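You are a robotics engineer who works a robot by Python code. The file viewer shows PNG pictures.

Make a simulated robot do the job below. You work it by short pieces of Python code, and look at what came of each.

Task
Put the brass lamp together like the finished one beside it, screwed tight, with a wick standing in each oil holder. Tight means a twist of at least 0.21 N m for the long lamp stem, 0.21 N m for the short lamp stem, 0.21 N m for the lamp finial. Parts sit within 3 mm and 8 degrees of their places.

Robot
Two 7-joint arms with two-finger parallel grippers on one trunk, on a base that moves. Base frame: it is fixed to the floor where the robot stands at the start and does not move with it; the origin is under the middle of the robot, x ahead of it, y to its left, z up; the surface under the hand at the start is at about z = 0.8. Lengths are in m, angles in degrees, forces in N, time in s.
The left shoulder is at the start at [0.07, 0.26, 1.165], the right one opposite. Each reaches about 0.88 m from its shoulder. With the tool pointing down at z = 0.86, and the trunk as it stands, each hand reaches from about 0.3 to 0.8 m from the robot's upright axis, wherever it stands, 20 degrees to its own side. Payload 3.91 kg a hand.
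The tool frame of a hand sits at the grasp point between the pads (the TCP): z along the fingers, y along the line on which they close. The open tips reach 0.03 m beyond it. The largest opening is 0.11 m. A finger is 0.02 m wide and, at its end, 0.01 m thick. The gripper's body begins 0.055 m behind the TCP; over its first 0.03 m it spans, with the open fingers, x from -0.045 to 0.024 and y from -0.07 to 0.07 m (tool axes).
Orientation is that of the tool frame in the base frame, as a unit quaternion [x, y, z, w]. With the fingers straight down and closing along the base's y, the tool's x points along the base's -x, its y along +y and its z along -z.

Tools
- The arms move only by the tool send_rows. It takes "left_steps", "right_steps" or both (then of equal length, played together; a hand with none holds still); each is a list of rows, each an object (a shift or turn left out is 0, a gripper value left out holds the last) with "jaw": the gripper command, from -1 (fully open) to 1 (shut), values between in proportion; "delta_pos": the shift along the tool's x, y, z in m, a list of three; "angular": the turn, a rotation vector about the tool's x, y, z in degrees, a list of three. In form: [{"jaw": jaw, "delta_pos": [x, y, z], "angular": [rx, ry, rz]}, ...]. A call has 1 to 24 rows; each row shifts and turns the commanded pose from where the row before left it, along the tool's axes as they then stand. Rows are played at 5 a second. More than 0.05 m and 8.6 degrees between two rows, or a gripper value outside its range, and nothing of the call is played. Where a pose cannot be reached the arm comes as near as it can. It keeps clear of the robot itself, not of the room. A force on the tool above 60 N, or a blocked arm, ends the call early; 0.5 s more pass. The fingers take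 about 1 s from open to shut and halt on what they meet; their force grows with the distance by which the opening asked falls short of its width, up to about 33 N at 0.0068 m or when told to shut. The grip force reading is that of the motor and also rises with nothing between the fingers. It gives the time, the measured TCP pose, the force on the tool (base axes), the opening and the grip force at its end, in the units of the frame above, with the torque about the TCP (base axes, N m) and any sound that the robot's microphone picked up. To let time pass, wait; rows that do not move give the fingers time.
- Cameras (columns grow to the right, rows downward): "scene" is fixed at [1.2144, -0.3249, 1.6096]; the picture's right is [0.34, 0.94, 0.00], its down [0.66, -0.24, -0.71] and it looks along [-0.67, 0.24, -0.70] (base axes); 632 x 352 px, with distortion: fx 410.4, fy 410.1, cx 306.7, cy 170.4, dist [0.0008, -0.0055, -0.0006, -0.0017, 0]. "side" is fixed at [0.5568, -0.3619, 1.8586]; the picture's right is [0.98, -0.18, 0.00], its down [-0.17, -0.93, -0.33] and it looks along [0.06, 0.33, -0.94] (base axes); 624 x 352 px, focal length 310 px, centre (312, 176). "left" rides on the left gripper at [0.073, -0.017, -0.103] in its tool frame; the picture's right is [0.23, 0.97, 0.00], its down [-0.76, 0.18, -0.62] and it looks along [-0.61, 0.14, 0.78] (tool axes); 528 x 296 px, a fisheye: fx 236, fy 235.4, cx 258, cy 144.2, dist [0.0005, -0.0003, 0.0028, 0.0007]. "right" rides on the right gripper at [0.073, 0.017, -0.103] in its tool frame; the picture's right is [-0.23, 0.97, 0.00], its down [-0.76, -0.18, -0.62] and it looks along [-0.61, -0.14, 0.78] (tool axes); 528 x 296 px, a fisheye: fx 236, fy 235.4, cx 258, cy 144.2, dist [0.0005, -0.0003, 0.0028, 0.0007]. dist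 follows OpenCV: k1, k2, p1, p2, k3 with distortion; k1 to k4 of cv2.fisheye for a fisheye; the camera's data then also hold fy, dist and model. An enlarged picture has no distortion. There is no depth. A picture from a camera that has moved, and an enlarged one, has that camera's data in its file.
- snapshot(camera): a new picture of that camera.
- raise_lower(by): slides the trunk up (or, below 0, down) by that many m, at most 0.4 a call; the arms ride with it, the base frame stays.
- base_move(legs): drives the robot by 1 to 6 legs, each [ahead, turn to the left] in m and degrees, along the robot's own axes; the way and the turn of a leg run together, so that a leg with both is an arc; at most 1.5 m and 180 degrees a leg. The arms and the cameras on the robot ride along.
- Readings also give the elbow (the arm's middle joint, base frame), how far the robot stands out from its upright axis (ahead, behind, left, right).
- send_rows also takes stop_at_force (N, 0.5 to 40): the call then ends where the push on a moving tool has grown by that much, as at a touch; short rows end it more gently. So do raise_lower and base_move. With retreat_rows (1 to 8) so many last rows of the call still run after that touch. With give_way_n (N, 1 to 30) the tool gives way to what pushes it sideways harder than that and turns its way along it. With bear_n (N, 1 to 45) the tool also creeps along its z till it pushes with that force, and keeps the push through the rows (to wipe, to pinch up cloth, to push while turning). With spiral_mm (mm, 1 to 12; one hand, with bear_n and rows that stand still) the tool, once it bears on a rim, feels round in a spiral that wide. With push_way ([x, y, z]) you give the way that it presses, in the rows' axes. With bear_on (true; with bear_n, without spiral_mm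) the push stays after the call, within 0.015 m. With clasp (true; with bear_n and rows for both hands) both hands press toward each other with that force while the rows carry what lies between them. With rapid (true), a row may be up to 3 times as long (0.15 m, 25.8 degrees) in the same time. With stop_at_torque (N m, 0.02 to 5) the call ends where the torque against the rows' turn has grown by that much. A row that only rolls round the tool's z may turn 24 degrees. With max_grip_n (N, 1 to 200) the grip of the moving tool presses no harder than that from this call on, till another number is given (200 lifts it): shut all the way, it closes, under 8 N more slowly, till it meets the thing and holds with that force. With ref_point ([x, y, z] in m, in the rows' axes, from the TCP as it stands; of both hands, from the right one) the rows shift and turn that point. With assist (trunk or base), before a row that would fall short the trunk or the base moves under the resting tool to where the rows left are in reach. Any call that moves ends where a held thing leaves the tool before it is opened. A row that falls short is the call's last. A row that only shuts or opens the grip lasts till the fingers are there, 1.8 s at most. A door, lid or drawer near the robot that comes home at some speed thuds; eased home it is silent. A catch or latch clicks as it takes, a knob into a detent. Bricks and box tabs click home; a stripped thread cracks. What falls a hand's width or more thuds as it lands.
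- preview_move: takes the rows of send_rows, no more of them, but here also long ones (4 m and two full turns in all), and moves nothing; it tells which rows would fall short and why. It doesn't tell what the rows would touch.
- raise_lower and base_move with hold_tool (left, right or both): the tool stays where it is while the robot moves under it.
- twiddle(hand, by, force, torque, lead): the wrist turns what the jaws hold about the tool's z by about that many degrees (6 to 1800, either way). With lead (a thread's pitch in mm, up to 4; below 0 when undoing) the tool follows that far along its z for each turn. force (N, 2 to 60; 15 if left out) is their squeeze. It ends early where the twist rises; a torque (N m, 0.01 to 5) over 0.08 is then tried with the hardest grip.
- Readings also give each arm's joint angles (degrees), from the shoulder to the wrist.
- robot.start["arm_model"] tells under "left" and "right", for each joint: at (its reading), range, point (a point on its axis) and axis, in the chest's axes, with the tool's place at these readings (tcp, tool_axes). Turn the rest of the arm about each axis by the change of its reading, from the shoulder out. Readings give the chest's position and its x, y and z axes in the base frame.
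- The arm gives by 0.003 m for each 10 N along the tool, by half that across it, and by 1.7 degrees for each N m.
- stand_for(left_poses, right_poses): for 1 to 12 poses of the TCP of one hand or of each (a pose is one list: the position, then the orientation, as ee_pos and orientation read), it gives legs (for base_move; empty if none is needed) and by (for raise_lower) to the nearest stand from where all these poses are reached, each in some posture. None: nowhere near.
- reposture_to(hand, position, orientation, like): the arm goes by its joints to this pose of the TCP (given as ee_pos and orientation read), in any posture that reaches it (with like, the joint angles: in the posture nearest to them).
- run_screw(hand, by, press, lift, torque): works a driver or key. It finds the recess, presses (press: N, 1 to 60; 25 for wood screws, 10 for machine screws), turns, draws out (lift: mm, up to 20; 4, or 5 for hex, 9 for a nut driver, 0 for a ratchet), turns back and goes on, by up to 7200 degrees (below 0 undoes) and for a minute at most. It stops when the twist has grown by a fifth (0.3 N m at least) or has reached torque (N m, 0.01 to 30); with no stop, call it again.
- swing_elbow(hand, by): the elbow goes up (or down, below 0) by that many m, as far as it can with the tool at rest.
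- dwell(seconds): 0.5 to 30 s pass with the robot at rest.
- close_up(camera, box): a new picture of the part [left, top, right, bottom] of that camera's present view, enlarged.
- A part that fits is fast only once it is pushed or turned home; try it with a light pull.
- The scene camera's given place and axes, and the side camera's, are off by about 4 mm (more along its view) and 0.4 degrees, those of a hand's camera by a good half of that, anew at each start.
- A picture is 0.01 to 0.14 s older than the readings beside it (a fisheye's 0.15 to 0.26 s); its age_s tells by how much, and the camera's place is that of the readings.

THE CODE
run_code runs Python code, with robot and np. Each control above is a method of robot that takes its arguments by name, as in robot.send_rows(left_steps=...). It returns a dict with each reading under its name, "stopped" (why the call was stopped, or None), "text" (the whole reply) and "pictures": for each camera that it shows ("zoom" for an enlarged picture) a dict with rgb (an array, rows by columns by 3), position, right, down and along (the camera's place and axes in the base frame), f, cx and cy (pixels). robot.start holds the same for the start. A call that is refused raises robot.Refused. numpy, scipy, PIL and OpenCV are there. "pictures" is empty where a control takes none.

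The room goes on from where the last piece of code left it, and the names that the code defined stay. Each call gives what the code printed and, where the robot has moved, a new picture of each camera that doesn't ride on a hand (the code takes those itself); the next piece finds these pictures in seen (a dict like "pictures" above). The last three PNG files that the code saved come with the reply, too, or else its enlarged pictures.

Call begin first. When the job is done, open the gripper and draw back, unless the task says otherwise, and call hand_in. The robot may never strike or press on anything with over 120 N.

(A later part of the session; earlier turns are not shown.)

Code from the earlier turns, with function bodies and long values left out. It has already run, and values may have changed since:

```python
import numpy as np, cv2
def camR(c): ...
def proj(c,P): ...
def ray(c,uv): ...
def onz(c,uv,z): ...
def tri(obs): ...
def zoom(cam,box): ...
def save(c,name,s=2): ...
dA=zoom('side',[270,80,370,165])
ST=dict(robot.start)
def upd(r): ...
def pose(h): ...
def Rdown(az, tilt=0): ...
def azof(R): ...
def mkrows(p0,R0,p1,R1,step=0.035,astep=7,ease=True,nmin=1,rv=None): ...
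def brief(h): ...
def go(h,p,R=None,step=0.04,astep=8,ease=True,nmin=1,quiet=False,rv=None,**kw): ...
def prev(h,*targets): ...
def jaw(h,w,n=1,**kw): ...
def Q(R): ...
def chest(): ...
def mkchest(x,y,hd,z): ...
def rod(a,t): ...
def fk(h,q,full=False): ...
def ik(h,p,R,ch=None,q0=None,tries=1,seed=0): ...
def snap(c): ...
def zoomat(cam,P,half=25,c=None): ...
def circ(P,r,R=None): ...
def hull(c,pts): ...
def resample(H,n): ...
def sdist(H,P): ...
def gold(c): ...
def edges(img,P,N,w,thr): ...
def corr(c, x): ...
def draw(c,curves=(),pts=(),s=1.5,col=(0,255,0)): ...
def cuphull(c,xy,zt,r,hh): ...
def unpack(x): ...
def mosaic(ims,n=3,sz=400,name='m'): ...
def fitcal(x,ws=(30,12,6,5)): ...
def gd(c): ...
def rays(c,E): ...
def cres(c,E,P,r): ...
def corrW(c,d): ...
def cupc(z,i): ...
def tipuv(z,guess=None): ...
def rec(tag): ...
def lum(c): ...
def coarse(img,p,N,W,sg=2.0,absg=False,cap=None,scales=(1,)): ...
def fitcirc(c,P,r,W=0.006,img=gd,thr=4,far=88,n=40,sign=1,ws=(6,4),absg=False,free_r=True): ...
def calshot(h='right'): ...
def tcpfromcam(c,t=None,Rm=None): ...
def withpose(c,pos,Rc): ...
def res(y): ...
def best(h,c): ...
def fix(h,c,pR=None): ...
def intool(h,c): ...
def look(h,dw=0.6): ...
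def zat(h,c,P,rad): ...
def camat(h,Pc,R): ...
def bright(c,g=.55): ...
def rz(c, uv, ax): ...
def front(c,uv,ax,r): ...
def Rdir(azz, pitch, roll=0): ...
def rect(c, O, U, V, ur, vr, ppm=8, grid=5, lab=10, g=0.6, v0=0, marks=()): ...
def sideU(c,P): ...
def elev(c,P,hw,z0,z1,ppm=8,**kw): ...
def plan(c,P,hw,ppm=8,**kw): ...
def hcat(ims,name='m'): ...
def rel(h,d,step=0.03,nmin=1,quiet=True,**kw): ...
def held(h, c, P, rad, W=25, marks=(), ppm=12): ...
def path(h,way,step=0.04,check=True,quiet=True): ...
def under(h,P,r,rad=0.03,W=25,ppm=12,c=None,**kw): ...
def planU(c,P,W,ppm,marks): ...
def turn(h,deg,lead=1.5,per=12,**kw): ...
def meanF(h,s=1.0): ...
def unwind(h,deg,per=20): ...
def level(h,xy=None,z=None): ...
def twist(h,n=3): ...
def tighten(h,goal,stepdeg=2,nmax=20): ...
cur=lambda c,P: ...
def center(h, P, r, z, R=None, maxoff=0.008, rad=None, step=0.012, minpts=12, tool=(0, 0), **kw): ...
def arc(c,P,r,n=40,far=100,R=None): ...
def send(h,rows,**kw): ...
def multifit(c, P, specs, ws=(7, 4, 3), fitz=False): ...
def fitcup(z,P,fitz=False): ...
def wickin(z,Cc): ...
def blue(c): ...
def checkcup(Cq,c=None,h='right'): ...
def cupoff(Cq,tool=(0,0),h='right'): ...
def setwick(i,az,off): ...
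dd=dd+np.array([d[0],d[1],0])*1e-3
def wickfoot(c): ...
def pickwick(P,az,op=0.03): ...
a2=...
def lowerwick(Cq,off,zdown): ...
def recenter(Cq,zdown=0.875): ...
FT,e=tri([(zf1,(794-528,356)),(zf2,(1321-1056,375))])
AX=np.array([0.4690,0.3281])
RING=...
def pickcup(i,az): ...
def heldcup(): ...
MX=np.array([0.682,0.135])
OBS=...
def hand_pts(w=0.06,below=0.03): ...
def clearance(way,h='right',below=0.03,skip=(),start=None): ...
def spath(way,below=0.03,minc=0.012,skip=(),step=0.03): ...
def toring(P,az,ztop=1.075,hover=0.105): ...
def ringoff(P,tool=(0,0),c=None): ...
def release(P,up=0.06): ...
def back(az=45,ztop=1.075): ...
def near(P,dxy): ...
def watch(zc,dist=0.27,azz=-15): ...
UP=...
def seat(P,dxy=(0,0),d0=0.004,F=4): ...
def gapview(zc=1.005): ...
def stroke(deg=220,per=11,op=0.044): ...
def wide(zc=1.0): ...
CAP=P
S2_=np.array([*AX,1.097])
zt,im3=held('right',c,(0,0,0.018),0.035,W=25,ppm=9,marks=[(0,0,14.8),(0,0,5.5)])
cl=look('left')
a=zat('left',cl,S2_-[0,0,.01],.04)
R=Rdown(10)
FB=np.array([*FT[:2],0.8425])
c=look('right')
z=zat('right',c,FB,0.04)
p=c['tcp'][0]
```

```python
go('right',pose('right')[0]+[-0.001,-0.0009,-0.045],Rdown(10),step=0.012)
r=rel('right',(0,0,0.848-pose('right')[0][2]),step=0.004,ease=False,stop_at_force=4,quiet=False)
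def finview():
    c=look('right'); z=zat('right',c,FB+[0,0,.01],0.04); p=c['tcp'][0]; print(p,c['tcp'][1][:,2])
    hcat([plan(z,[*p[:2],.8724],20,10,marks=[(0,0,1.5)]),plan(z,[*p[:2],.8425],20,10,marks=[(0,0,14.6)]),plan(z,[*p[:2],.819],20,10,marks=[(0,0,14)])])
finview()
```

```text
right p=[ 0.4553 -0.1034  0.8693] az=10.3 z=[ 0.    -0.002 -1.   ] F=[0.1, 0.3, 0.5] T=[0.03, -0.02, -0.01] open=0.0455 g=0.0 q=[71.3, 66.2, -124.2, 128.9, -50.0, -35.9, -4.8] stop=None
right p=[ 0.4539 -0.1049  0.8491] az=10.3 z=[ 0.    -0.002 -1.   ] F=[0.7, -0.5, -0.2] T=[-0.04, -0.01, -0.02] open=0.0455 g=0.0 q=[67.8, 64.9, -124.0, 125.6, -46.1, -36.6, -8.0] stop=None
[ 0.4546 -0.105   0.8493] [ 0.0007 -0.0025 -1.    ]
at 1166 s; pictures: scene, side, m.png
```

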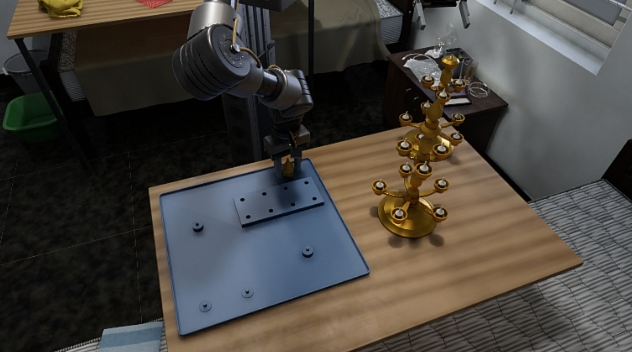

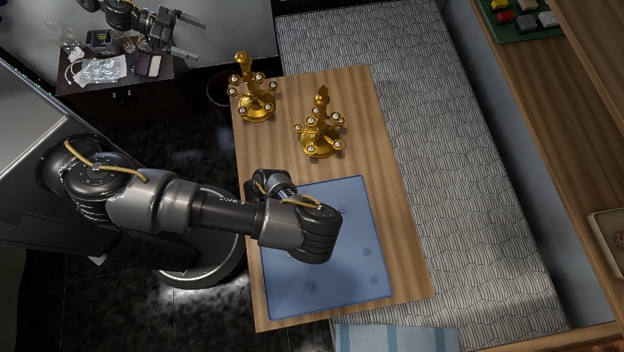

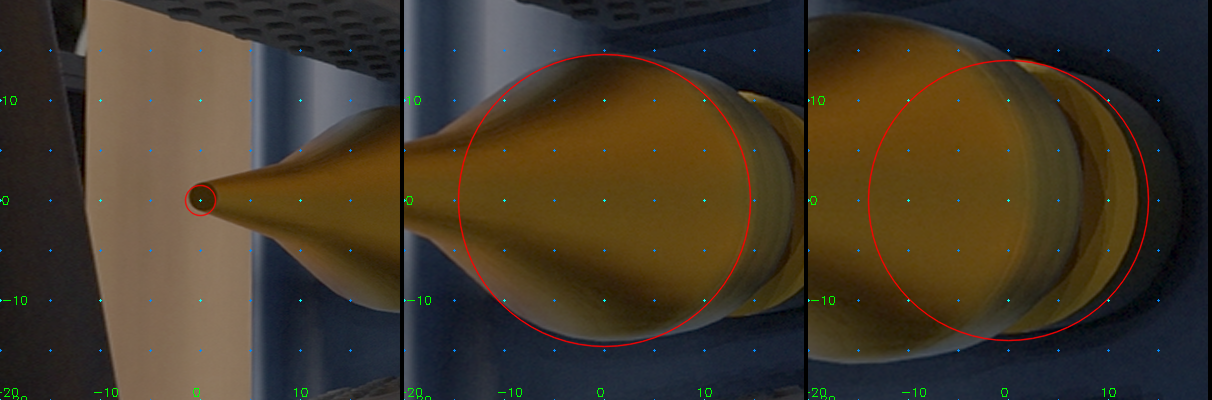

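```python
jaw('right',0.036); send('right',[{'jaw':1}]); print(brief('right'))
rel('right',(0,0,0.03),step=0.008,quiet=False)
spath([((*FT[:2],0.93),Rdown(10)),((0.50,-0.03,1.02),Rdown(30)),((0.455,0.13,1.11),Rdown(60)),((0.455,0.22,1.17),Rdown(75)),((*AX,1.17),Rdown(75))],below=0.045)
go('right',(0.4682,0.3280,1.147),Rdown(75),step=0.012)
c=look('right'); cl=look('left'); a=zat('left',cl,S2_+[0,0,.01],.045); p,R=c['tcp']; print(p,R[:,2])
z=zat('right',c,[*AX,1.10],.04)
hcat([elev(a,S2_,30,1070,1145,8),planU(z,[*p[:2],p[2]-0.029],25,10,[(0,0,14)]),planU(z,[*p[:2],1.0855],25,10,[(0,0,14.8)]),planU(z,[*p[:2],1.079],25,10,[(0,0,21.5)])])
```

```text
right p=[ 0.4543 -0.1048  0.849 ] az=10.1 z=[ 0.  0. -1.] F=[-0.4, 0.4, -0.2] T=[0.01, -0.04, 0.0] open=0.0286 g=33.3 q=[67.7, 65.0, -123.9, 125.5, -46.1, -36.6, -7.8] stop=None
right p=[ 0.4555 -0.105   0.8792] az=10.1 z=[-0.002 -0.    -1.   ] F=[-0.2, -1.0, -2.0] T=[-0.01, -0.03, -0.02] open=0.0286 g=33.2 q=[72.0, 67.0, -123.1, 130.6, -52.4, -35.8, -3.0] stop=None
  clearance (0.024, 'stud2', [0.0, 0.0, 0.045], [0.468, 0.319, 1.17])
right p=[0.4679 0.3293 1.1696] az=75.0 z=[-0.001  0.002 -1.   ] F=[-0.1, -0.3, -2.7] T=[-0.02, -0.01, 0.04] open=0.0286 g=33.3 q=[116.2, 6.4, -116.0, 84.0, -70.0, 28.2, -44.7] stop=None elbow [0.4906, 0.0895, 1.4855]
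right p=[0.4688 0.3277 1.1466] az=75.0 z=[ 0.     0.003 -1.   ] F=[0.0, 0.1, -3.0] T=[0.0, 0.0, 0.0] open=0.0286 g=32.8 q=[113.9, 6.9, -116.3, 85.1, -68.8, 25.5, -43.8] stop=None
[0.4689 0.3279 1.1468] [-0.0003  0.0023 -1.    ]
at 1180 s; pictures: scene, side, m.png
```

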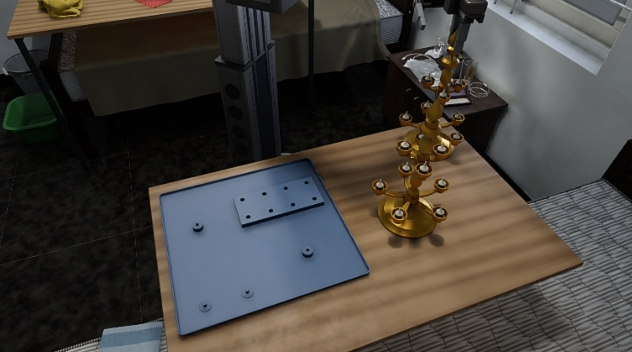

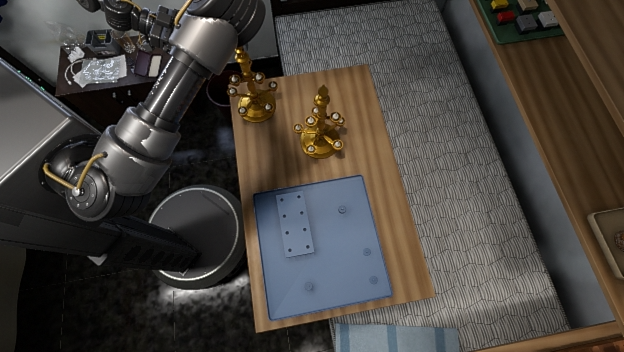

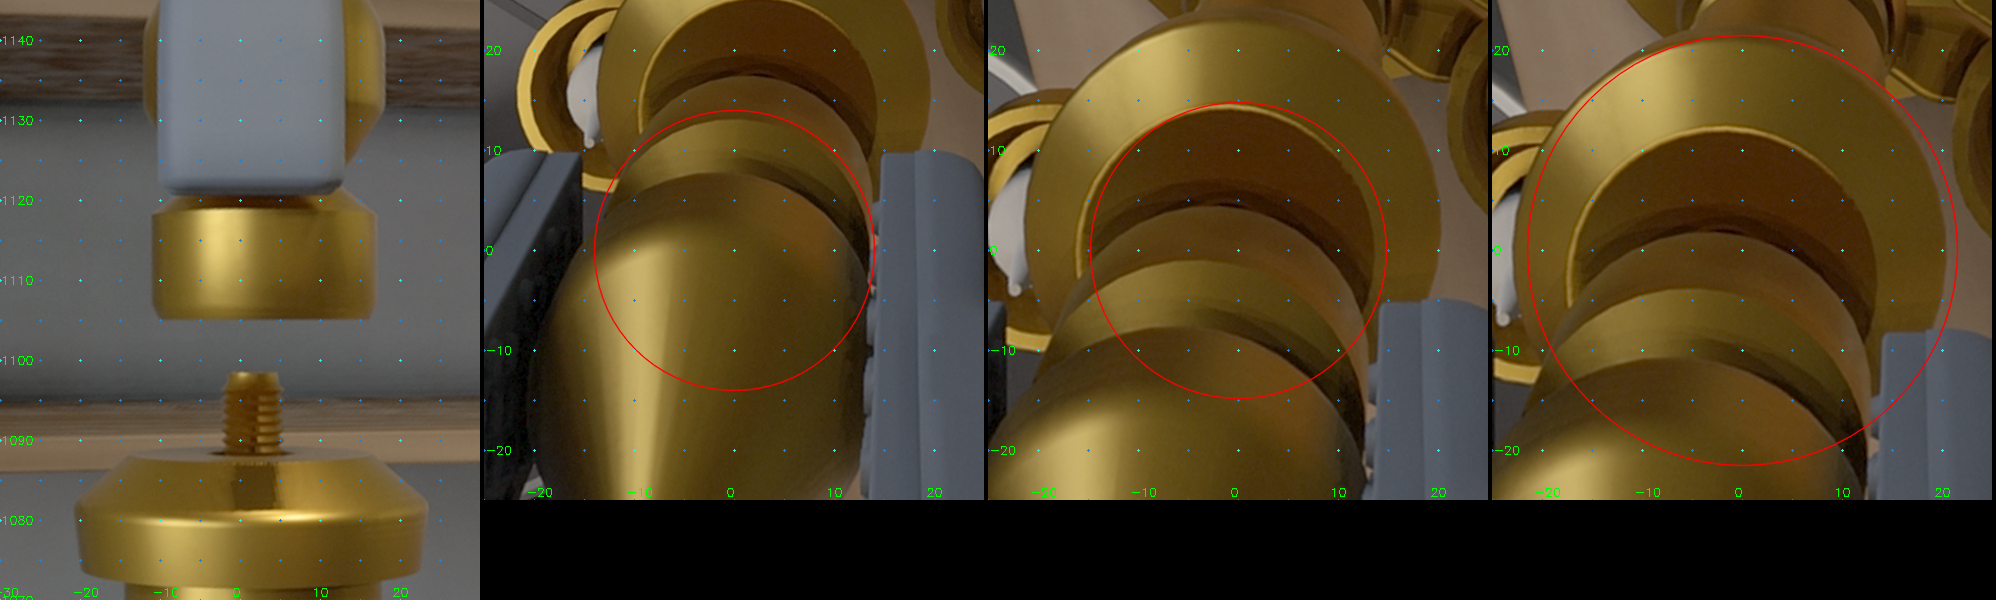

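```python
rel('right',(-0.00055,0.0018,-0.003))
c=look('right'); cl=look('left'); a=zat('left',cl,S2_+[0,0,.01],.045); p,R=c['tcp']; print(p,R[:,2])
z=zat('right',c,[*AX,1.10],.04)
hcat([elev(a,S2_,30,1070,1145,8),planU(z,[*p[:2],p[2]-0.030],25,10,[(0,-1.6,14)]),planU(z,[*p[:2],1.0855],25,10,[(0,-1.6,14.8)])])
```

```text
[0.468  0.3302 1.1439] [ 0.0006  0.002  -1.    ]
at 1181 s; pictures: scene, side, m.png
```

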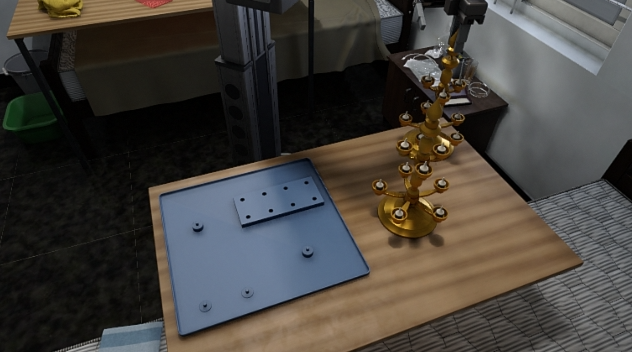

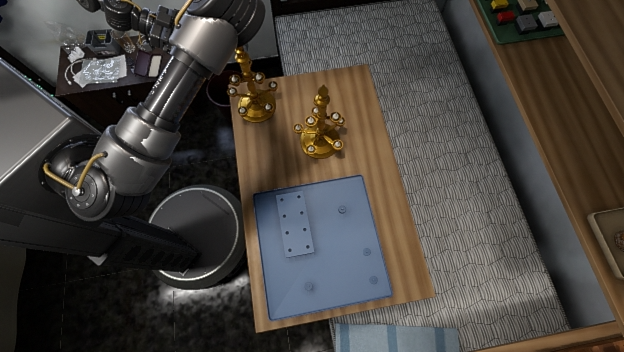

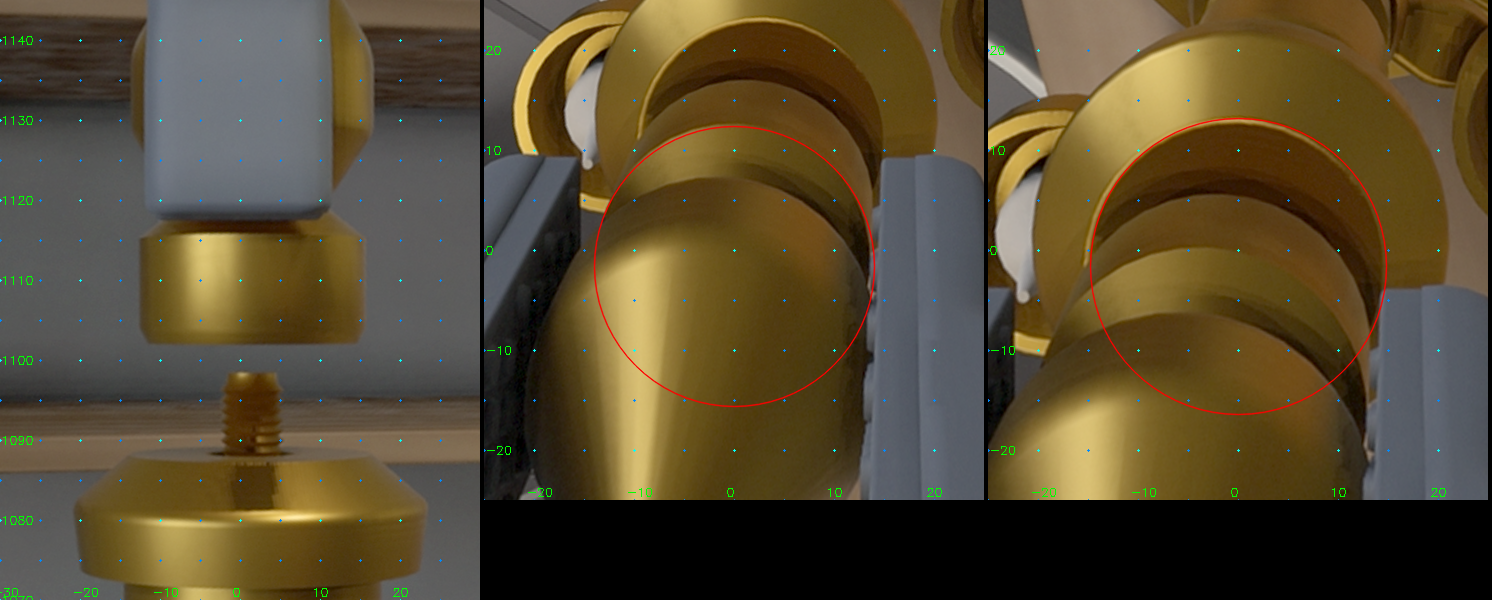

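```python
r=rel('right',(0,0,-0.011),step=0.001,ease=False,stop_at_force=4,quiet=False)
i0=gapview(1.095); print(brief('right'))
if r['stopped'] and pose('right')[0][2]<1.138:
    r=turn('right',150,per=10,stop_at_torque=0.12,ref_point=[-0.0016,0,0]); print(brief('right')); hcat([i0,gapview(1.095)]); print(brief('right'))
else: hcat([i0])
```

```text
right p=[0.4688 0.3285 1.1362] az=75.0 z=[ 0.  0. -1.] F=[2.2, -1.7, -2.3] T=[-0.05, -0.06, 0.01] open=0.0286 g=32.8 q=[112.7, 6.4, -116.6, 84.6, -68.3, 24.6, -43.7] stop=stopped in row 11 (right hand): the force on the tool changed by as much as was asked; the commanded pose now lies on the row's line, as far along as the tool got
right p=[0.4688 0.3286 1.1362] az=75.0 z=[ 0.  0. -1.] F=[1.5, -2.0, -2.5] T=[-0.06, -0.09, -0.01] open=0.0286 g=32.4 q=[112.7, 6.4, -116.6, 84.6, -68.4, 24.6, -43.7] stop=None
right p=[0.4684 0.3265 1.1352] az=-74.9 z=[-0.004 -0.002 -1.   ] F=[1.0, -1.4, -2.7] T=[0.05, 0.04, 0.01] open=0.0286 g=32.8 q=[110.9, 7.6, -113.4, 84.7, -71.5, 22.6, 105.1] stop=None
right p=[0.4684 0.3265 1.1352] az=-74.8 z=[ 0.002 -0.001 -1.   ] F=[2.2, -2.2, -2.2] T=[-0.03, -0.02, -0.02] open=0.0286 g=32.9 q=[110.9, 7.6, -113.3, 84.7, -71.6, 22.6, 105.0] stop=None
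at 1189 s; pictures: scene, side, m.png
```

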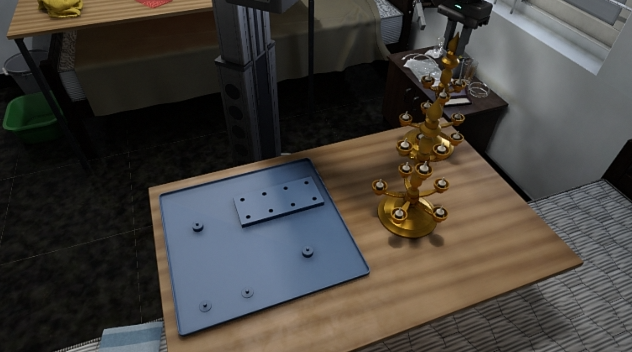

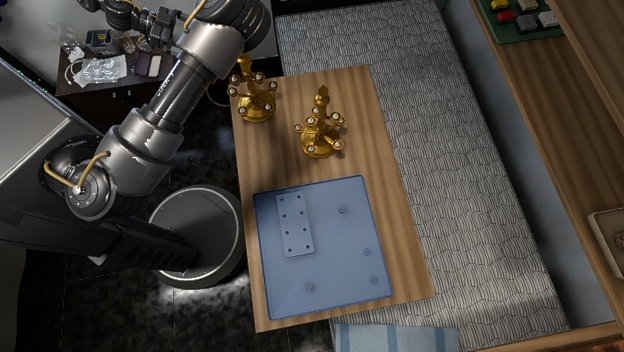

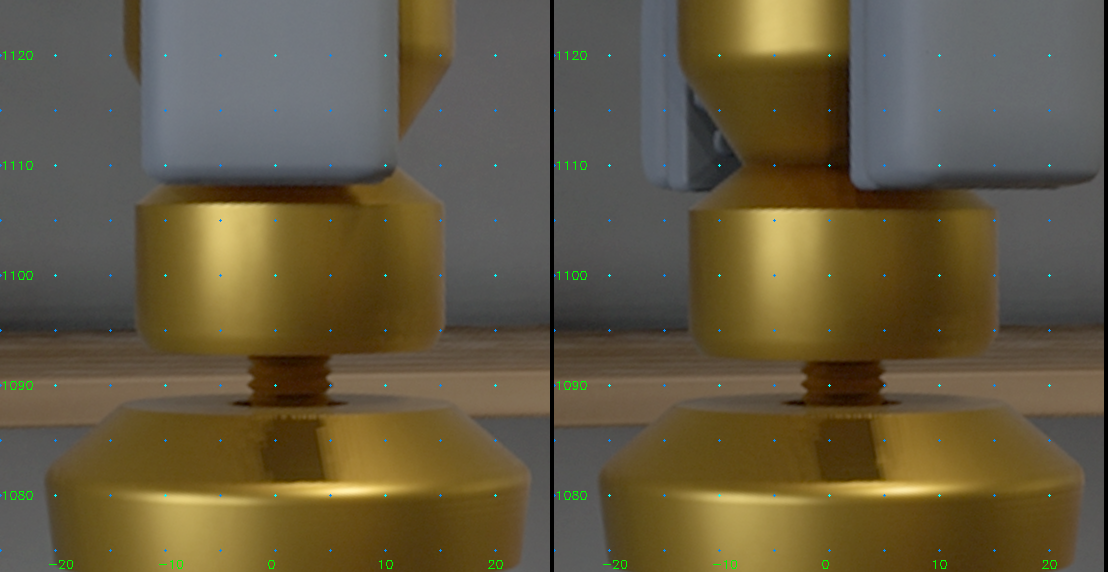

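```python
jaw('right',0.042); p,R=pose('right'); rel('right',R@np.array([-0.0016,0,0])+[0.0003,-0.0003,-0.002]); print(brief('right'))
ims=[]
for i in range(5):
    r=stroke(200,per=10,op=0.042); F,T=meanF('right',0.5); ims.append(gapview(1.095))
    if r['stopped']: break
    if np.linalg.norm(F[:2])>3: rel('right',(F[0]*0.00015,F[1]*0.00015,0))
hcat([cv2.resize(i,None,fx=.6,fy=.6) for i in ims])
```

```text
right p=[0.4679 0.3284 1.1331] az=-74.8 z=[ 0.002 -0.001 -1.   ] F=[-0.3, 0.0, -0.4] T=[-0.02, 0.03, -0.04] open=0.0424 g=0.1 q=[110.7, 7.3, -113.4, 84.3, -71.5, 22.6, 105.0] stop=None
grip F [0.7, 2.0, 1.3] right p=[0.4679 0.3282 1.1336] az=-75.0 z=[ 0.001  0.002 -1.   ] F=[1.8, -1.7, 0.0] T=[0.05, -0.04, 0.03] open=0.0284 g=32.6 q=[110.6, 7.6, -112.8, 84.4, -72.1, 22.2, 105.0] stop=None
grip F [0.7, -0.9, 1.3] right p=[0.4679 0.3276 1.1331] az=-74.9 z=[-0.003 -0.    -1.   ] F=[1.7, -0.5, 0.8] T=[-0.19, 0.09, 0.02] open=0.0287 g=33.0 q=[110.8, 7.5, -113.0, 84.4, -71.9, 22.5, 105.1] stop=None
grip F [0.8, 0.4, 1.6] right p=[0.4686 0.3273 1.1337] az=-74.7 z=[-0.003 -0.    -1.   ] F=[-1.3, -1.2, 0.1] T=[0.05, 0.04, 0.03] open=0.0287 g=33.0 q=[110.9, 7.3, -113.7, 84.4, -71.3, 22.7, 105.0] stop=None
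grip F [0.0, 0.2, 1.0] right p=[0.4667 0.3272 1.1317] az=-74.9 z=[-0.001 -0.002 -1.   ] F=[1.0, -2.1, -0.4] T=[0.01, -0.05, 0.03] open=0.0289 g=33.3 q=[110.9, 7.4, -113.6, 84.7, -71.2, 22.5, 105.3] stop=None
grip F [-0.2, 0.1, 0.4] right p=[0.4685 0.3286 1.1333] az=-75.0 z=[ 0.001  0.002 -1.   ] F=[-0.8, 1.9, 0.8] T=[0.04, 0.01, -0.02] open=0.0288 g=32.9 q=[110.7, 7.6, -112.8, 84.4, -72.1, 22.2, 104.9] stop=None
at 1238 s; pictures: scene, side, m.png
```

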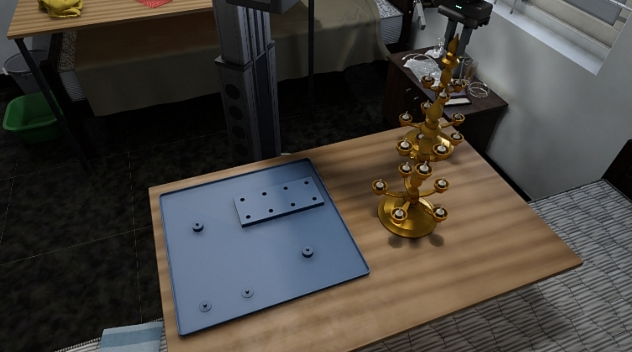

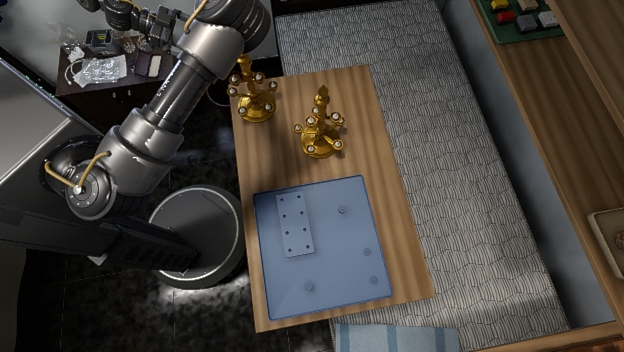

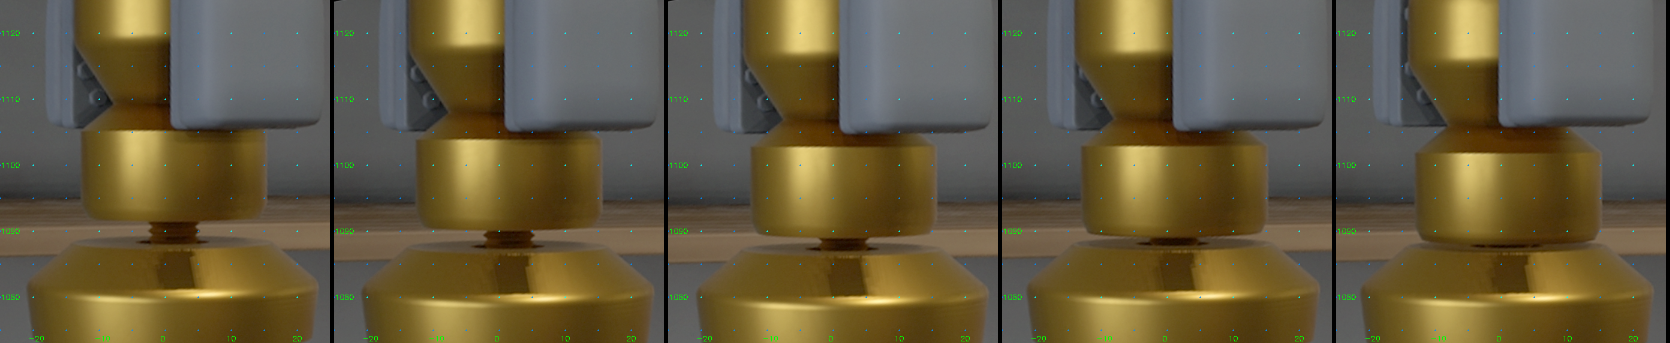

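```python
ims=[]
for i in range(3):
    r=stroke(180,per=5,op=0.042); ims.append(gapview(1.095))
    if r['stopped']: break
hcat([cv2.resize(i,None,fx=.8,fy=.8) for i in ims])
```

```text
grip F [0.7, 1.7, 1.0] right p=[0.467  0.3273 1.1327] az=-74.6 z=[-0.002  0.001 -1.   ] F=[3.1, -2.1, 0.0] T=[0.07, -0.02, 0.02] open=0.0288 g=32.9 q=[110.7, 7.4, -113.2, 84.3, -71.7, 22.5, 104.8] stop=None
STOPPED stopped in row 23 (right hand): the torque grew by the amount asked; the commanded pose is now the measured one
grip F [1.3, 2.1, 0.1] right p=[0.4686 0.3275 1.1335] az=-5.2 z=[ 0.002 -0.002 -1.   ] F=[1.4, -1.9, 0.5] T=[0.02, -0.06, -0.11] open=0.0286 g=33.4 q=[111.2, 7.1, -114.0, 84.2, -71.1, 23.1, 35.4] stop=stopped in row 23 (right hand): the torque grew by the amount asked; the commanded pose is now the measured one
at 1259 s; pictures: scene, side, m.png
```

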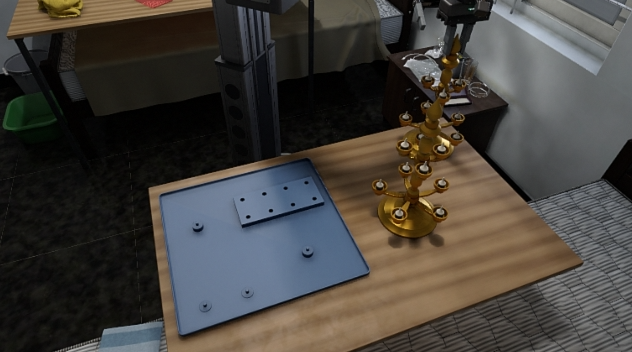

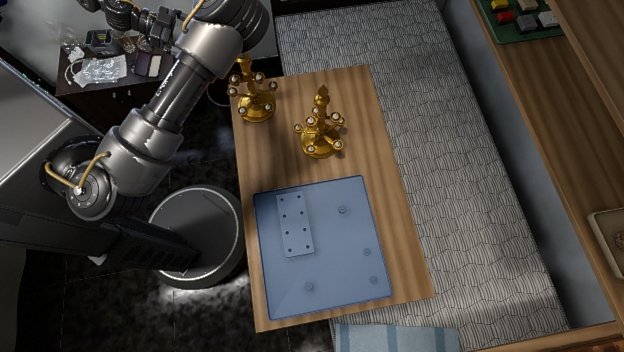

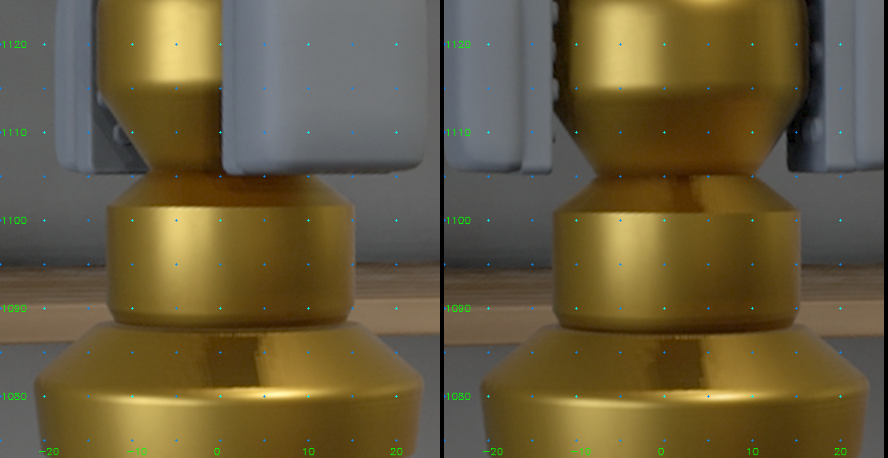

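```python
hist=[]
for i in range(20):
    send('right',[{'angular':[0,0,2]}]); hist.append(ST['right_torque'][2]); print(i,round(azof(pose('right')[1]),1),ST['right_torque'],ST['right_contact_force'])
    if len(hist)>1 and min(hist[-2:])>=0.31: break
print(twist('right',2)); hcat([gapview(1.095)])
```

```text
0 -6.7 [-0.01, 0.0, 0.16] [2.5, -1.5, -0.2]
1 -8.7 [0.03, -0.01, 0.15] [1.6, -0.7, 0.5]
2 -10.6 [0.02, -0.02, 0.16] [3.5, -1.7, 0.5]
3 -12.5 [-0.01, -0.02, 0.19] [2.1, -1.4, -0.4]
4 -14.5 [-0.01, -0.03, 0.21] [3.4, -1.9, 0.0]
5 -16.3 [-0.01, 0.0, 0.24] [2.9, -1.3, 0.8]
6 -18.5 [-0.05, 0.03, 0.26] [2.3, -1.7, 2.4]
7 -20.4 [0.02, -0.05, 0.27] [1.3, -2.8, 1.5]
8 -22.5 [-0.03, -0.01, 0.27] [2.0, -1.6, 0.2]
9 -24.3 [0.01, 0.04, 0.27] [0.9, -1.4, -0.6]
10 -26.5 [-0.01, -0.04, 0.3] [0.7, -0.8, 0.9]
11 -28.6 [-0.01, 0.01, 0.31] [0.6, -0.7, 1.0]
12 -30.5 [0.01, 0.01, 0.35] [-0.2, 0.3, 0.8]
[0.35 0.22 0.15]
at 1268 s; pictures: scene, side, m.png
```

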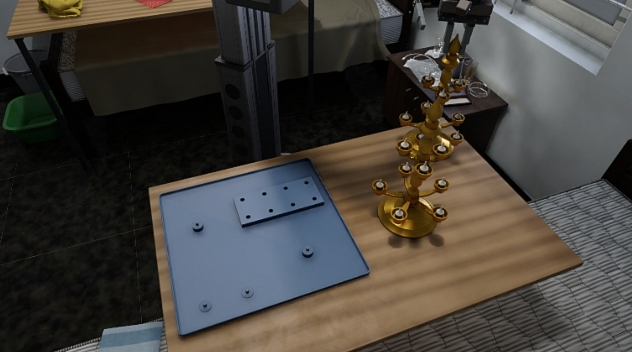

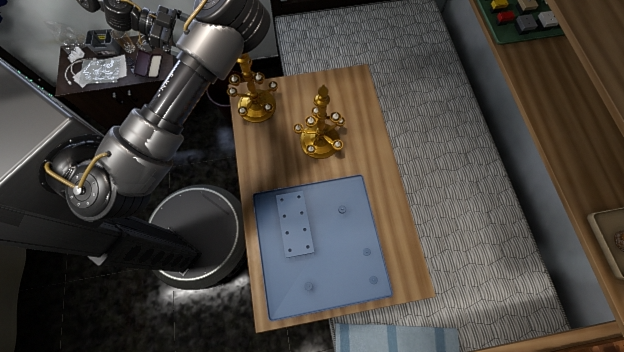

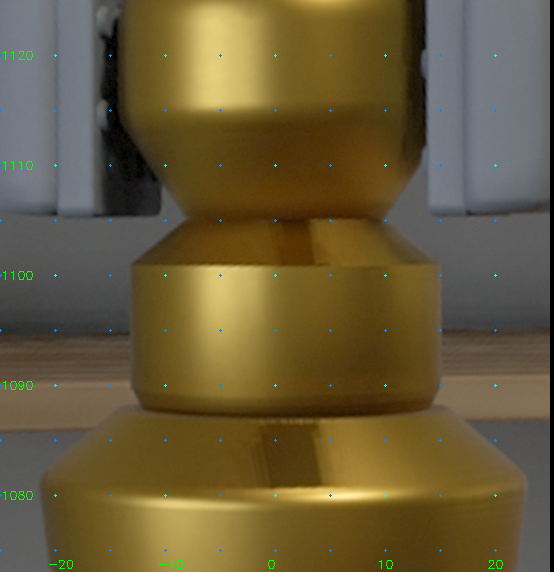

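```python
jaw('right',0.06); rel('right',(0,0,0.075),step=0.015,quiet=False); OBS['fin2']=(AX,0.015,1.08,1.156)
c=look('right'); z=zat('right',c,[*AX,0.97],.12)
a=plan(z,[*AX,1.0065],75,4,grid=10,lab=20,marks=[((P[0]-AX[0])*1e3,(P[1]-AX[1])*1e3,18.35) for P in UP.values()])
b=plan(z,[*AX,.886],105,3,grid=10,lab=20,marks=[((P[0]-AX[0])*1e3,(P[1]-AX[1])*1e3,18.35) for P in RING.values()])
hcat([a,b],'t')
cl=look('left'); b=zat('left',cl,(*MX,1.11),.07); a=zat('left',cl,(*AX,1.11),.07)
hcat([elev(b,MX,35,1050,1165,6),elev(a,AX,35,1050,1165,6)])
```

```text
right p=[0.4669 0.3285 1.2077] az=-31.0 z=[-0.001 -0.004 -1.   ] F=[0.5, 0.3, -0.2] T=[0.0, 0.02, -0.01] open=0.0597 g=0.0 q=[121.4, 5.5, -117.9, 82.9, -69.7, 34.1, 60.4] stop=None
at 1272 s; pictures: scene, side, t.png, m.png
```

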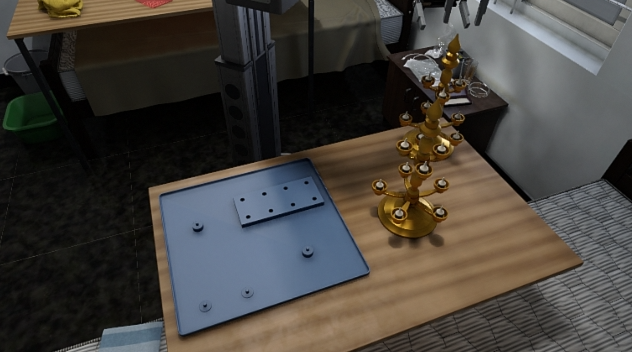

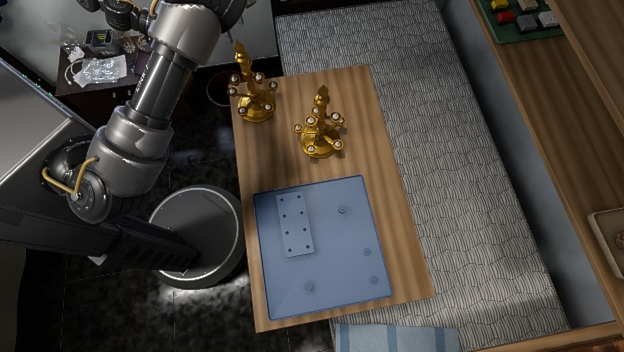

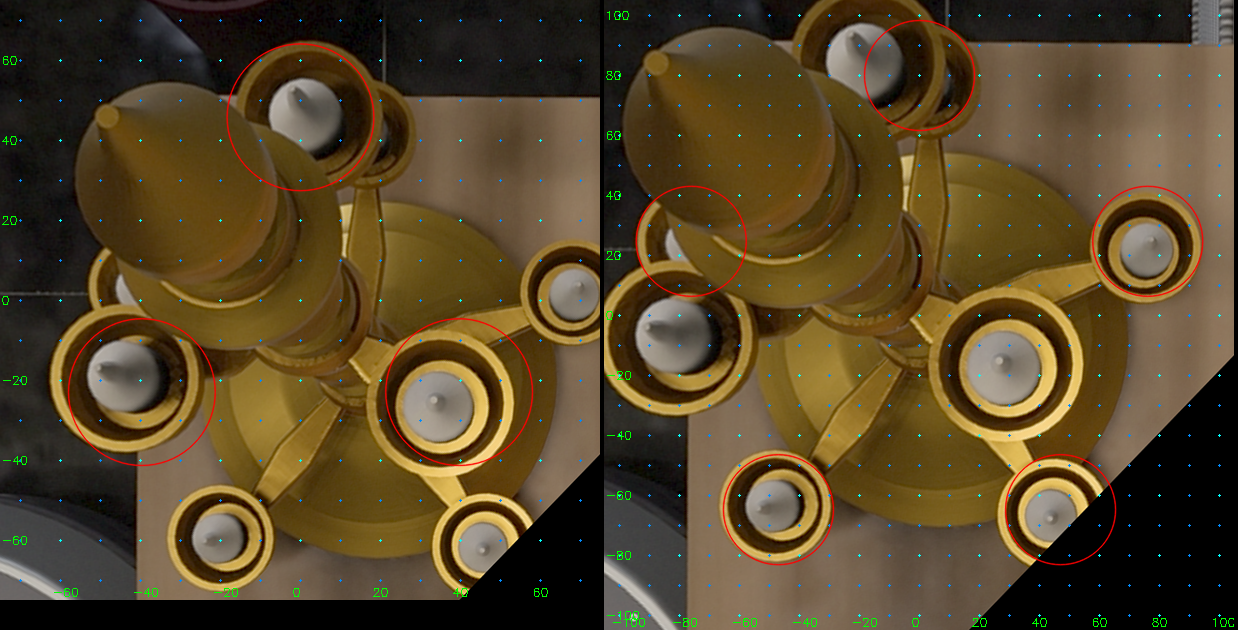

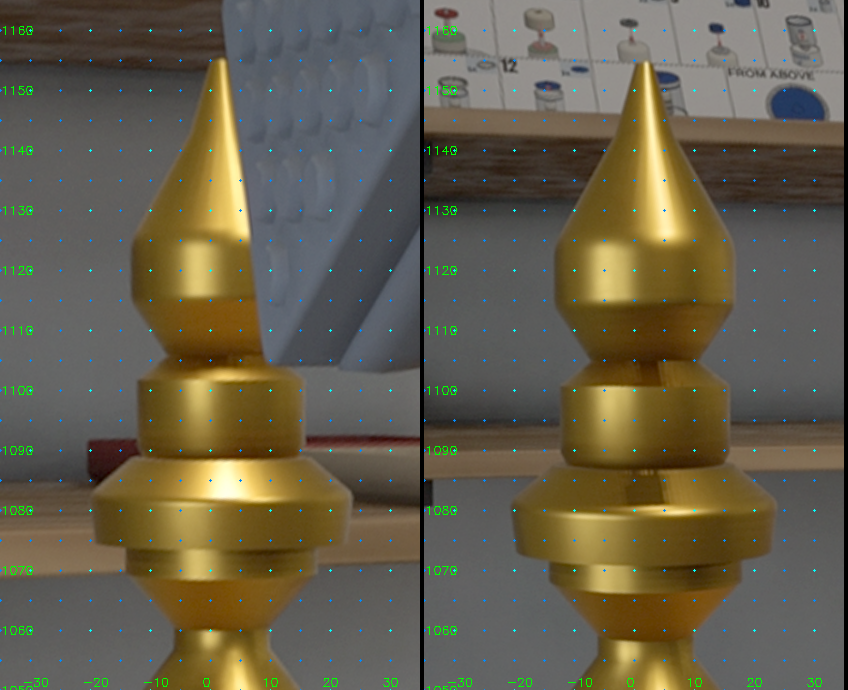

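```python
spath([((0.45,0.22,1.21),Rdown(-10)),((0.46,0.08,1.15),Rdown(0)),((0.50,-0.08,1.06),Rdown(0))])
jaw('right',0.11)
p,R=watch(0.94,dist=0.36); print(p)
path('left',[((p[0],p[1],pose('left')[0][2]),R),(p,R)])
cl=look('left'); a=zat('left',cl,(*AX,0.89),.12); a2=zat('left',cl,(*AX,1.0),.085)
hcat([elev(a,AX,105,795,930,6,grid=10,lab=20)],'a'); hcat([elev(a2,AX,75,960,1080,6,grid=10,lab=20)],'b')
dd=zoom('side',[215,30,365,165]); ss=zoom('scene',[365,25,480,245]); hcat([bright(dd['rgb'],.75),bright(ss['rgb'],.75)],'c')
```

```text
clearance (0.021, 'fin2', [0.0, 0.0, 0.03], [0.467, 0.328, 1.207])
right hand would fall short: row 3 (row 3: joint 3, 4 at its end (1 is at the shoulder); short by 0.071 m and 0.0 degrees; another posture of the arm reaches the last pose; with assist the robot looks for a place from which the rows are in reach)
Traceback (most recent call last):
  File "code118", line 2, in <module>
    spath([((0.45,0.22,1.21),Rdown(-10)),((0.46,0.08,1.15),Rdown(0)),((0.50,-0.08,1.06),Rdown(0))])
    ~~~~~^^^^^^^^^^^^^^^^^^^^^^^^^^^^^^^^^^^^^^^^^^^^^^^^^^^^^^^^^^^^^^^^^^^^^^^^^^^^^^^^^^^^^^^^^^
  File "code75", line 26, in spath
    path('right',way,step=step)
    ~~~~^^^^^^^^^^^^^^^^^^^^^^^
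  File "code43", line 5, in path
    if 'every row' not in t: print(t); raise RuntimeError('path')
                                       ^^^^^^^^^^^^^^^^^^^^^^^^^^
RuntimeError: path
at 1272 s; pictures: scene, side
```

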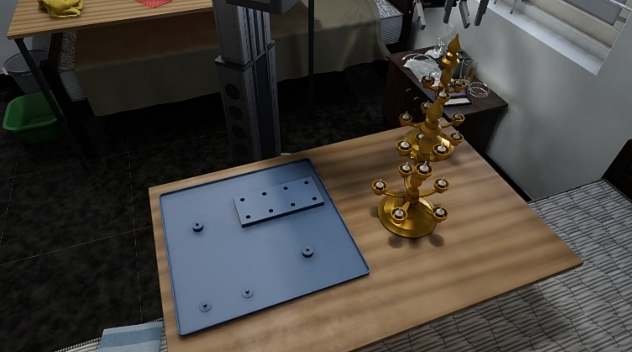

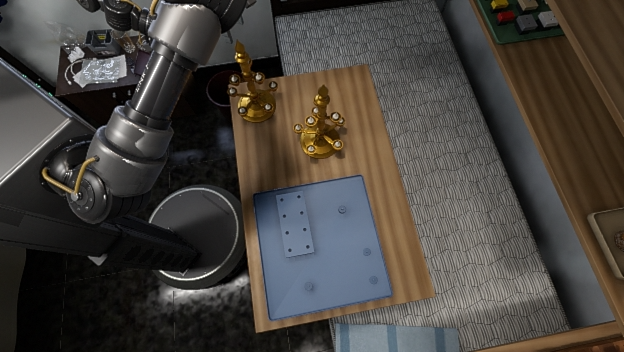

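```python
spath([((0.45,0.22,1.21),Rdown(-10)),((0.455,0.13,1.10),Rdown(0)),((0.51,-0.03,1.0),Rdown(0)),((0.56,-0.15,0.99),Rdown(0))])
jaw('right',0.11)
p,R=watch(0.94,dist=0.36); print(p)
path('left',[((p[0],p[1],pose('left')[0][2]),R),(p,R)])
cl=look('left'); a=zat('left',cl,(*AX,0.89),.12); a2=zat('left',cl,(*AX,1.0),.085)
hcat([elev(a,AX,105,795,930,6,grid=10,lab=20)],'a'); hcat([elev(a2,AX,75,960,1080,6,grid=10,lab=20)],'b')
dd=zoom('side',[215,30,365,165]); ss=zoom('scene',[365,25,480,245]); hcat([bright(dd['rgb'],.75),bright(ss['rgb'],.75)],'c')
```

```text
clearance (0.021, 'fin2', [0.0, 0.0, 0.03], [0.467, 0.328, 1.207])
right p=[ 0.5579 -0.1486  0.9906] az=-0.1 z=[ 0.004 -0.002 -1.   ] F=[0.0, -0.5, 0.6] T=[0.01, -0.04, 0.02] open=0.0597 g=0.0 q=[108.3, 85.7, -126.9, 128.5, -74.5, -10.5, -5.0] stop=None elbow [0.5305, -0.3677, 1.3214]
[0.2461 0.4057 0.9591]
left p=[0.2456 0.4066 0.958 ] az=164.9 z=[ 0.875 -0.235 -0.422] F=[0.2, -0.7, -0.4] T=[0.0, -0.02, 0.0] open=0.1103 g=0.0 q=[57.8, 50.8, -108.3, 117.2, 12.1, -14.5, 55.7] stop=None elbow [-0.1641, 0.5833, 1.1752]
at 1284 s; pictures: scene, side, a.png, b.png, c.png
```

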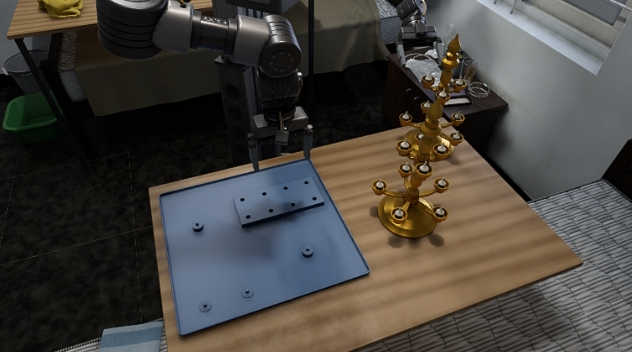

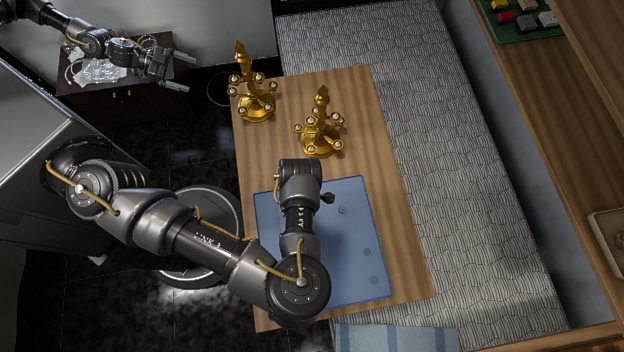

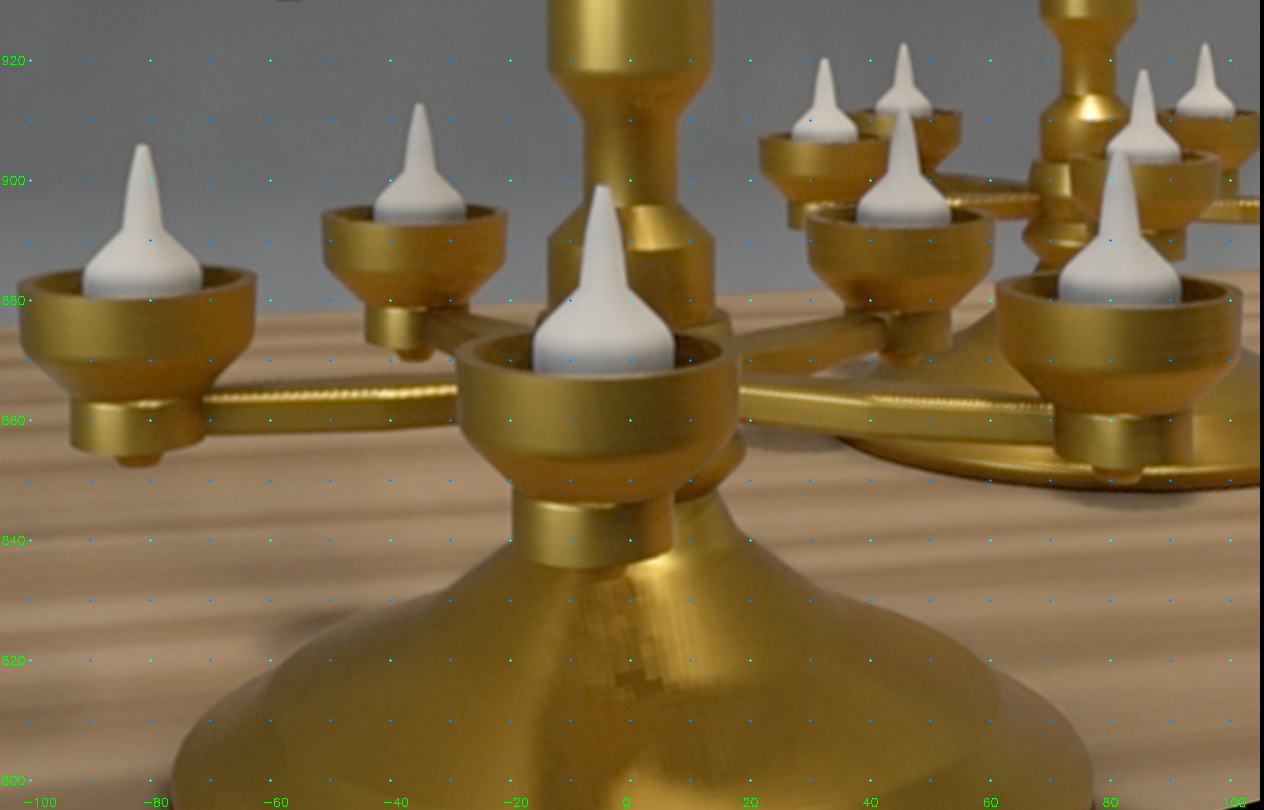

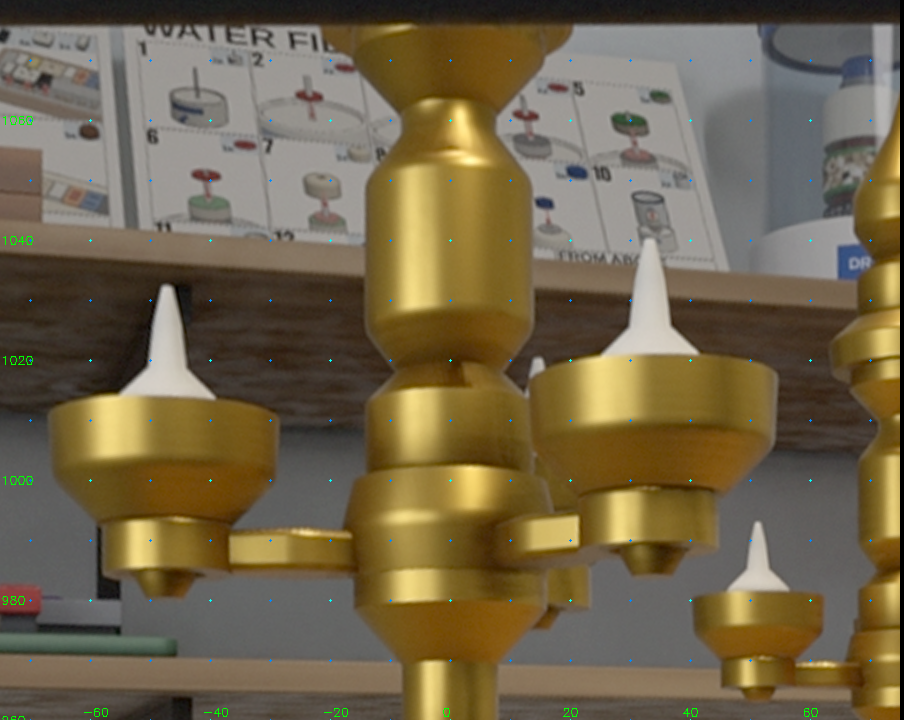

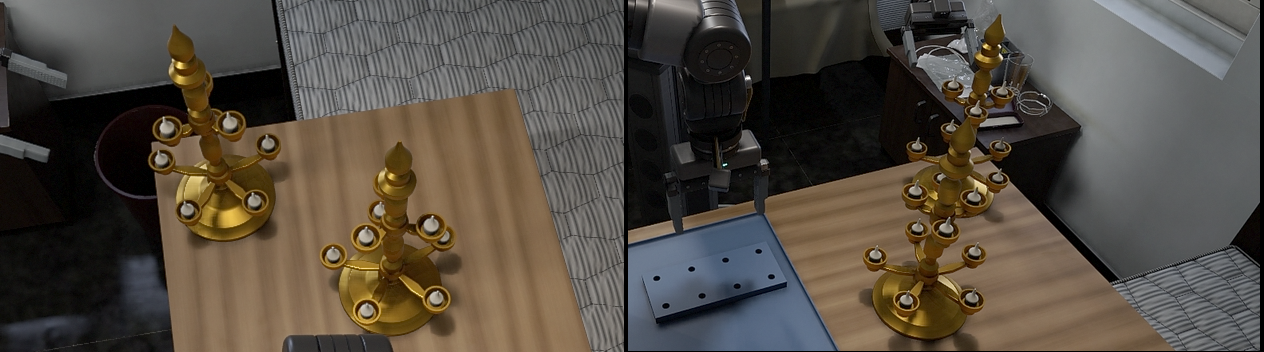

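```python
r=upd(robot.dwell(seconds=5)); print(brief('left')); print(brief('right'))
dA2=zoom('side',[270,80,370,165]); dd2=zoom('side',[215,30,365,165])
hcat([dA['rgb'],dA2['rgb']],'a'); hcat([dd['rgb'],dd2['rgb']],'b')
```

```text
left p=[0.2456 0.4068 0.958 ] az=164.9 z=[ 0.875 -0.235 -0.422] F=[-0.2, 0.1, 0.0] T=[-0.03, -0.02, 0.03] open=0.1103 g=0.1 q=[57.8, 50.8, -108.2, 117.2, 12.0, -14.5, 55.8] stop=None
right p=[ 0.5577 -0.1486  0.9905] az=-0.1 z=[ 0.004 -0.002 -1.   ] F=[0.2, -0.4, 0.6] T=[-0.01, 0.03, 0.04] open=0.1099 g=0.1 q=[108.1, 85.5, -127.0, 128.4, -74.2, -10.7, -5.0] stop=None
at 1289 s; pictures: scene, side, a.png, b.png
```

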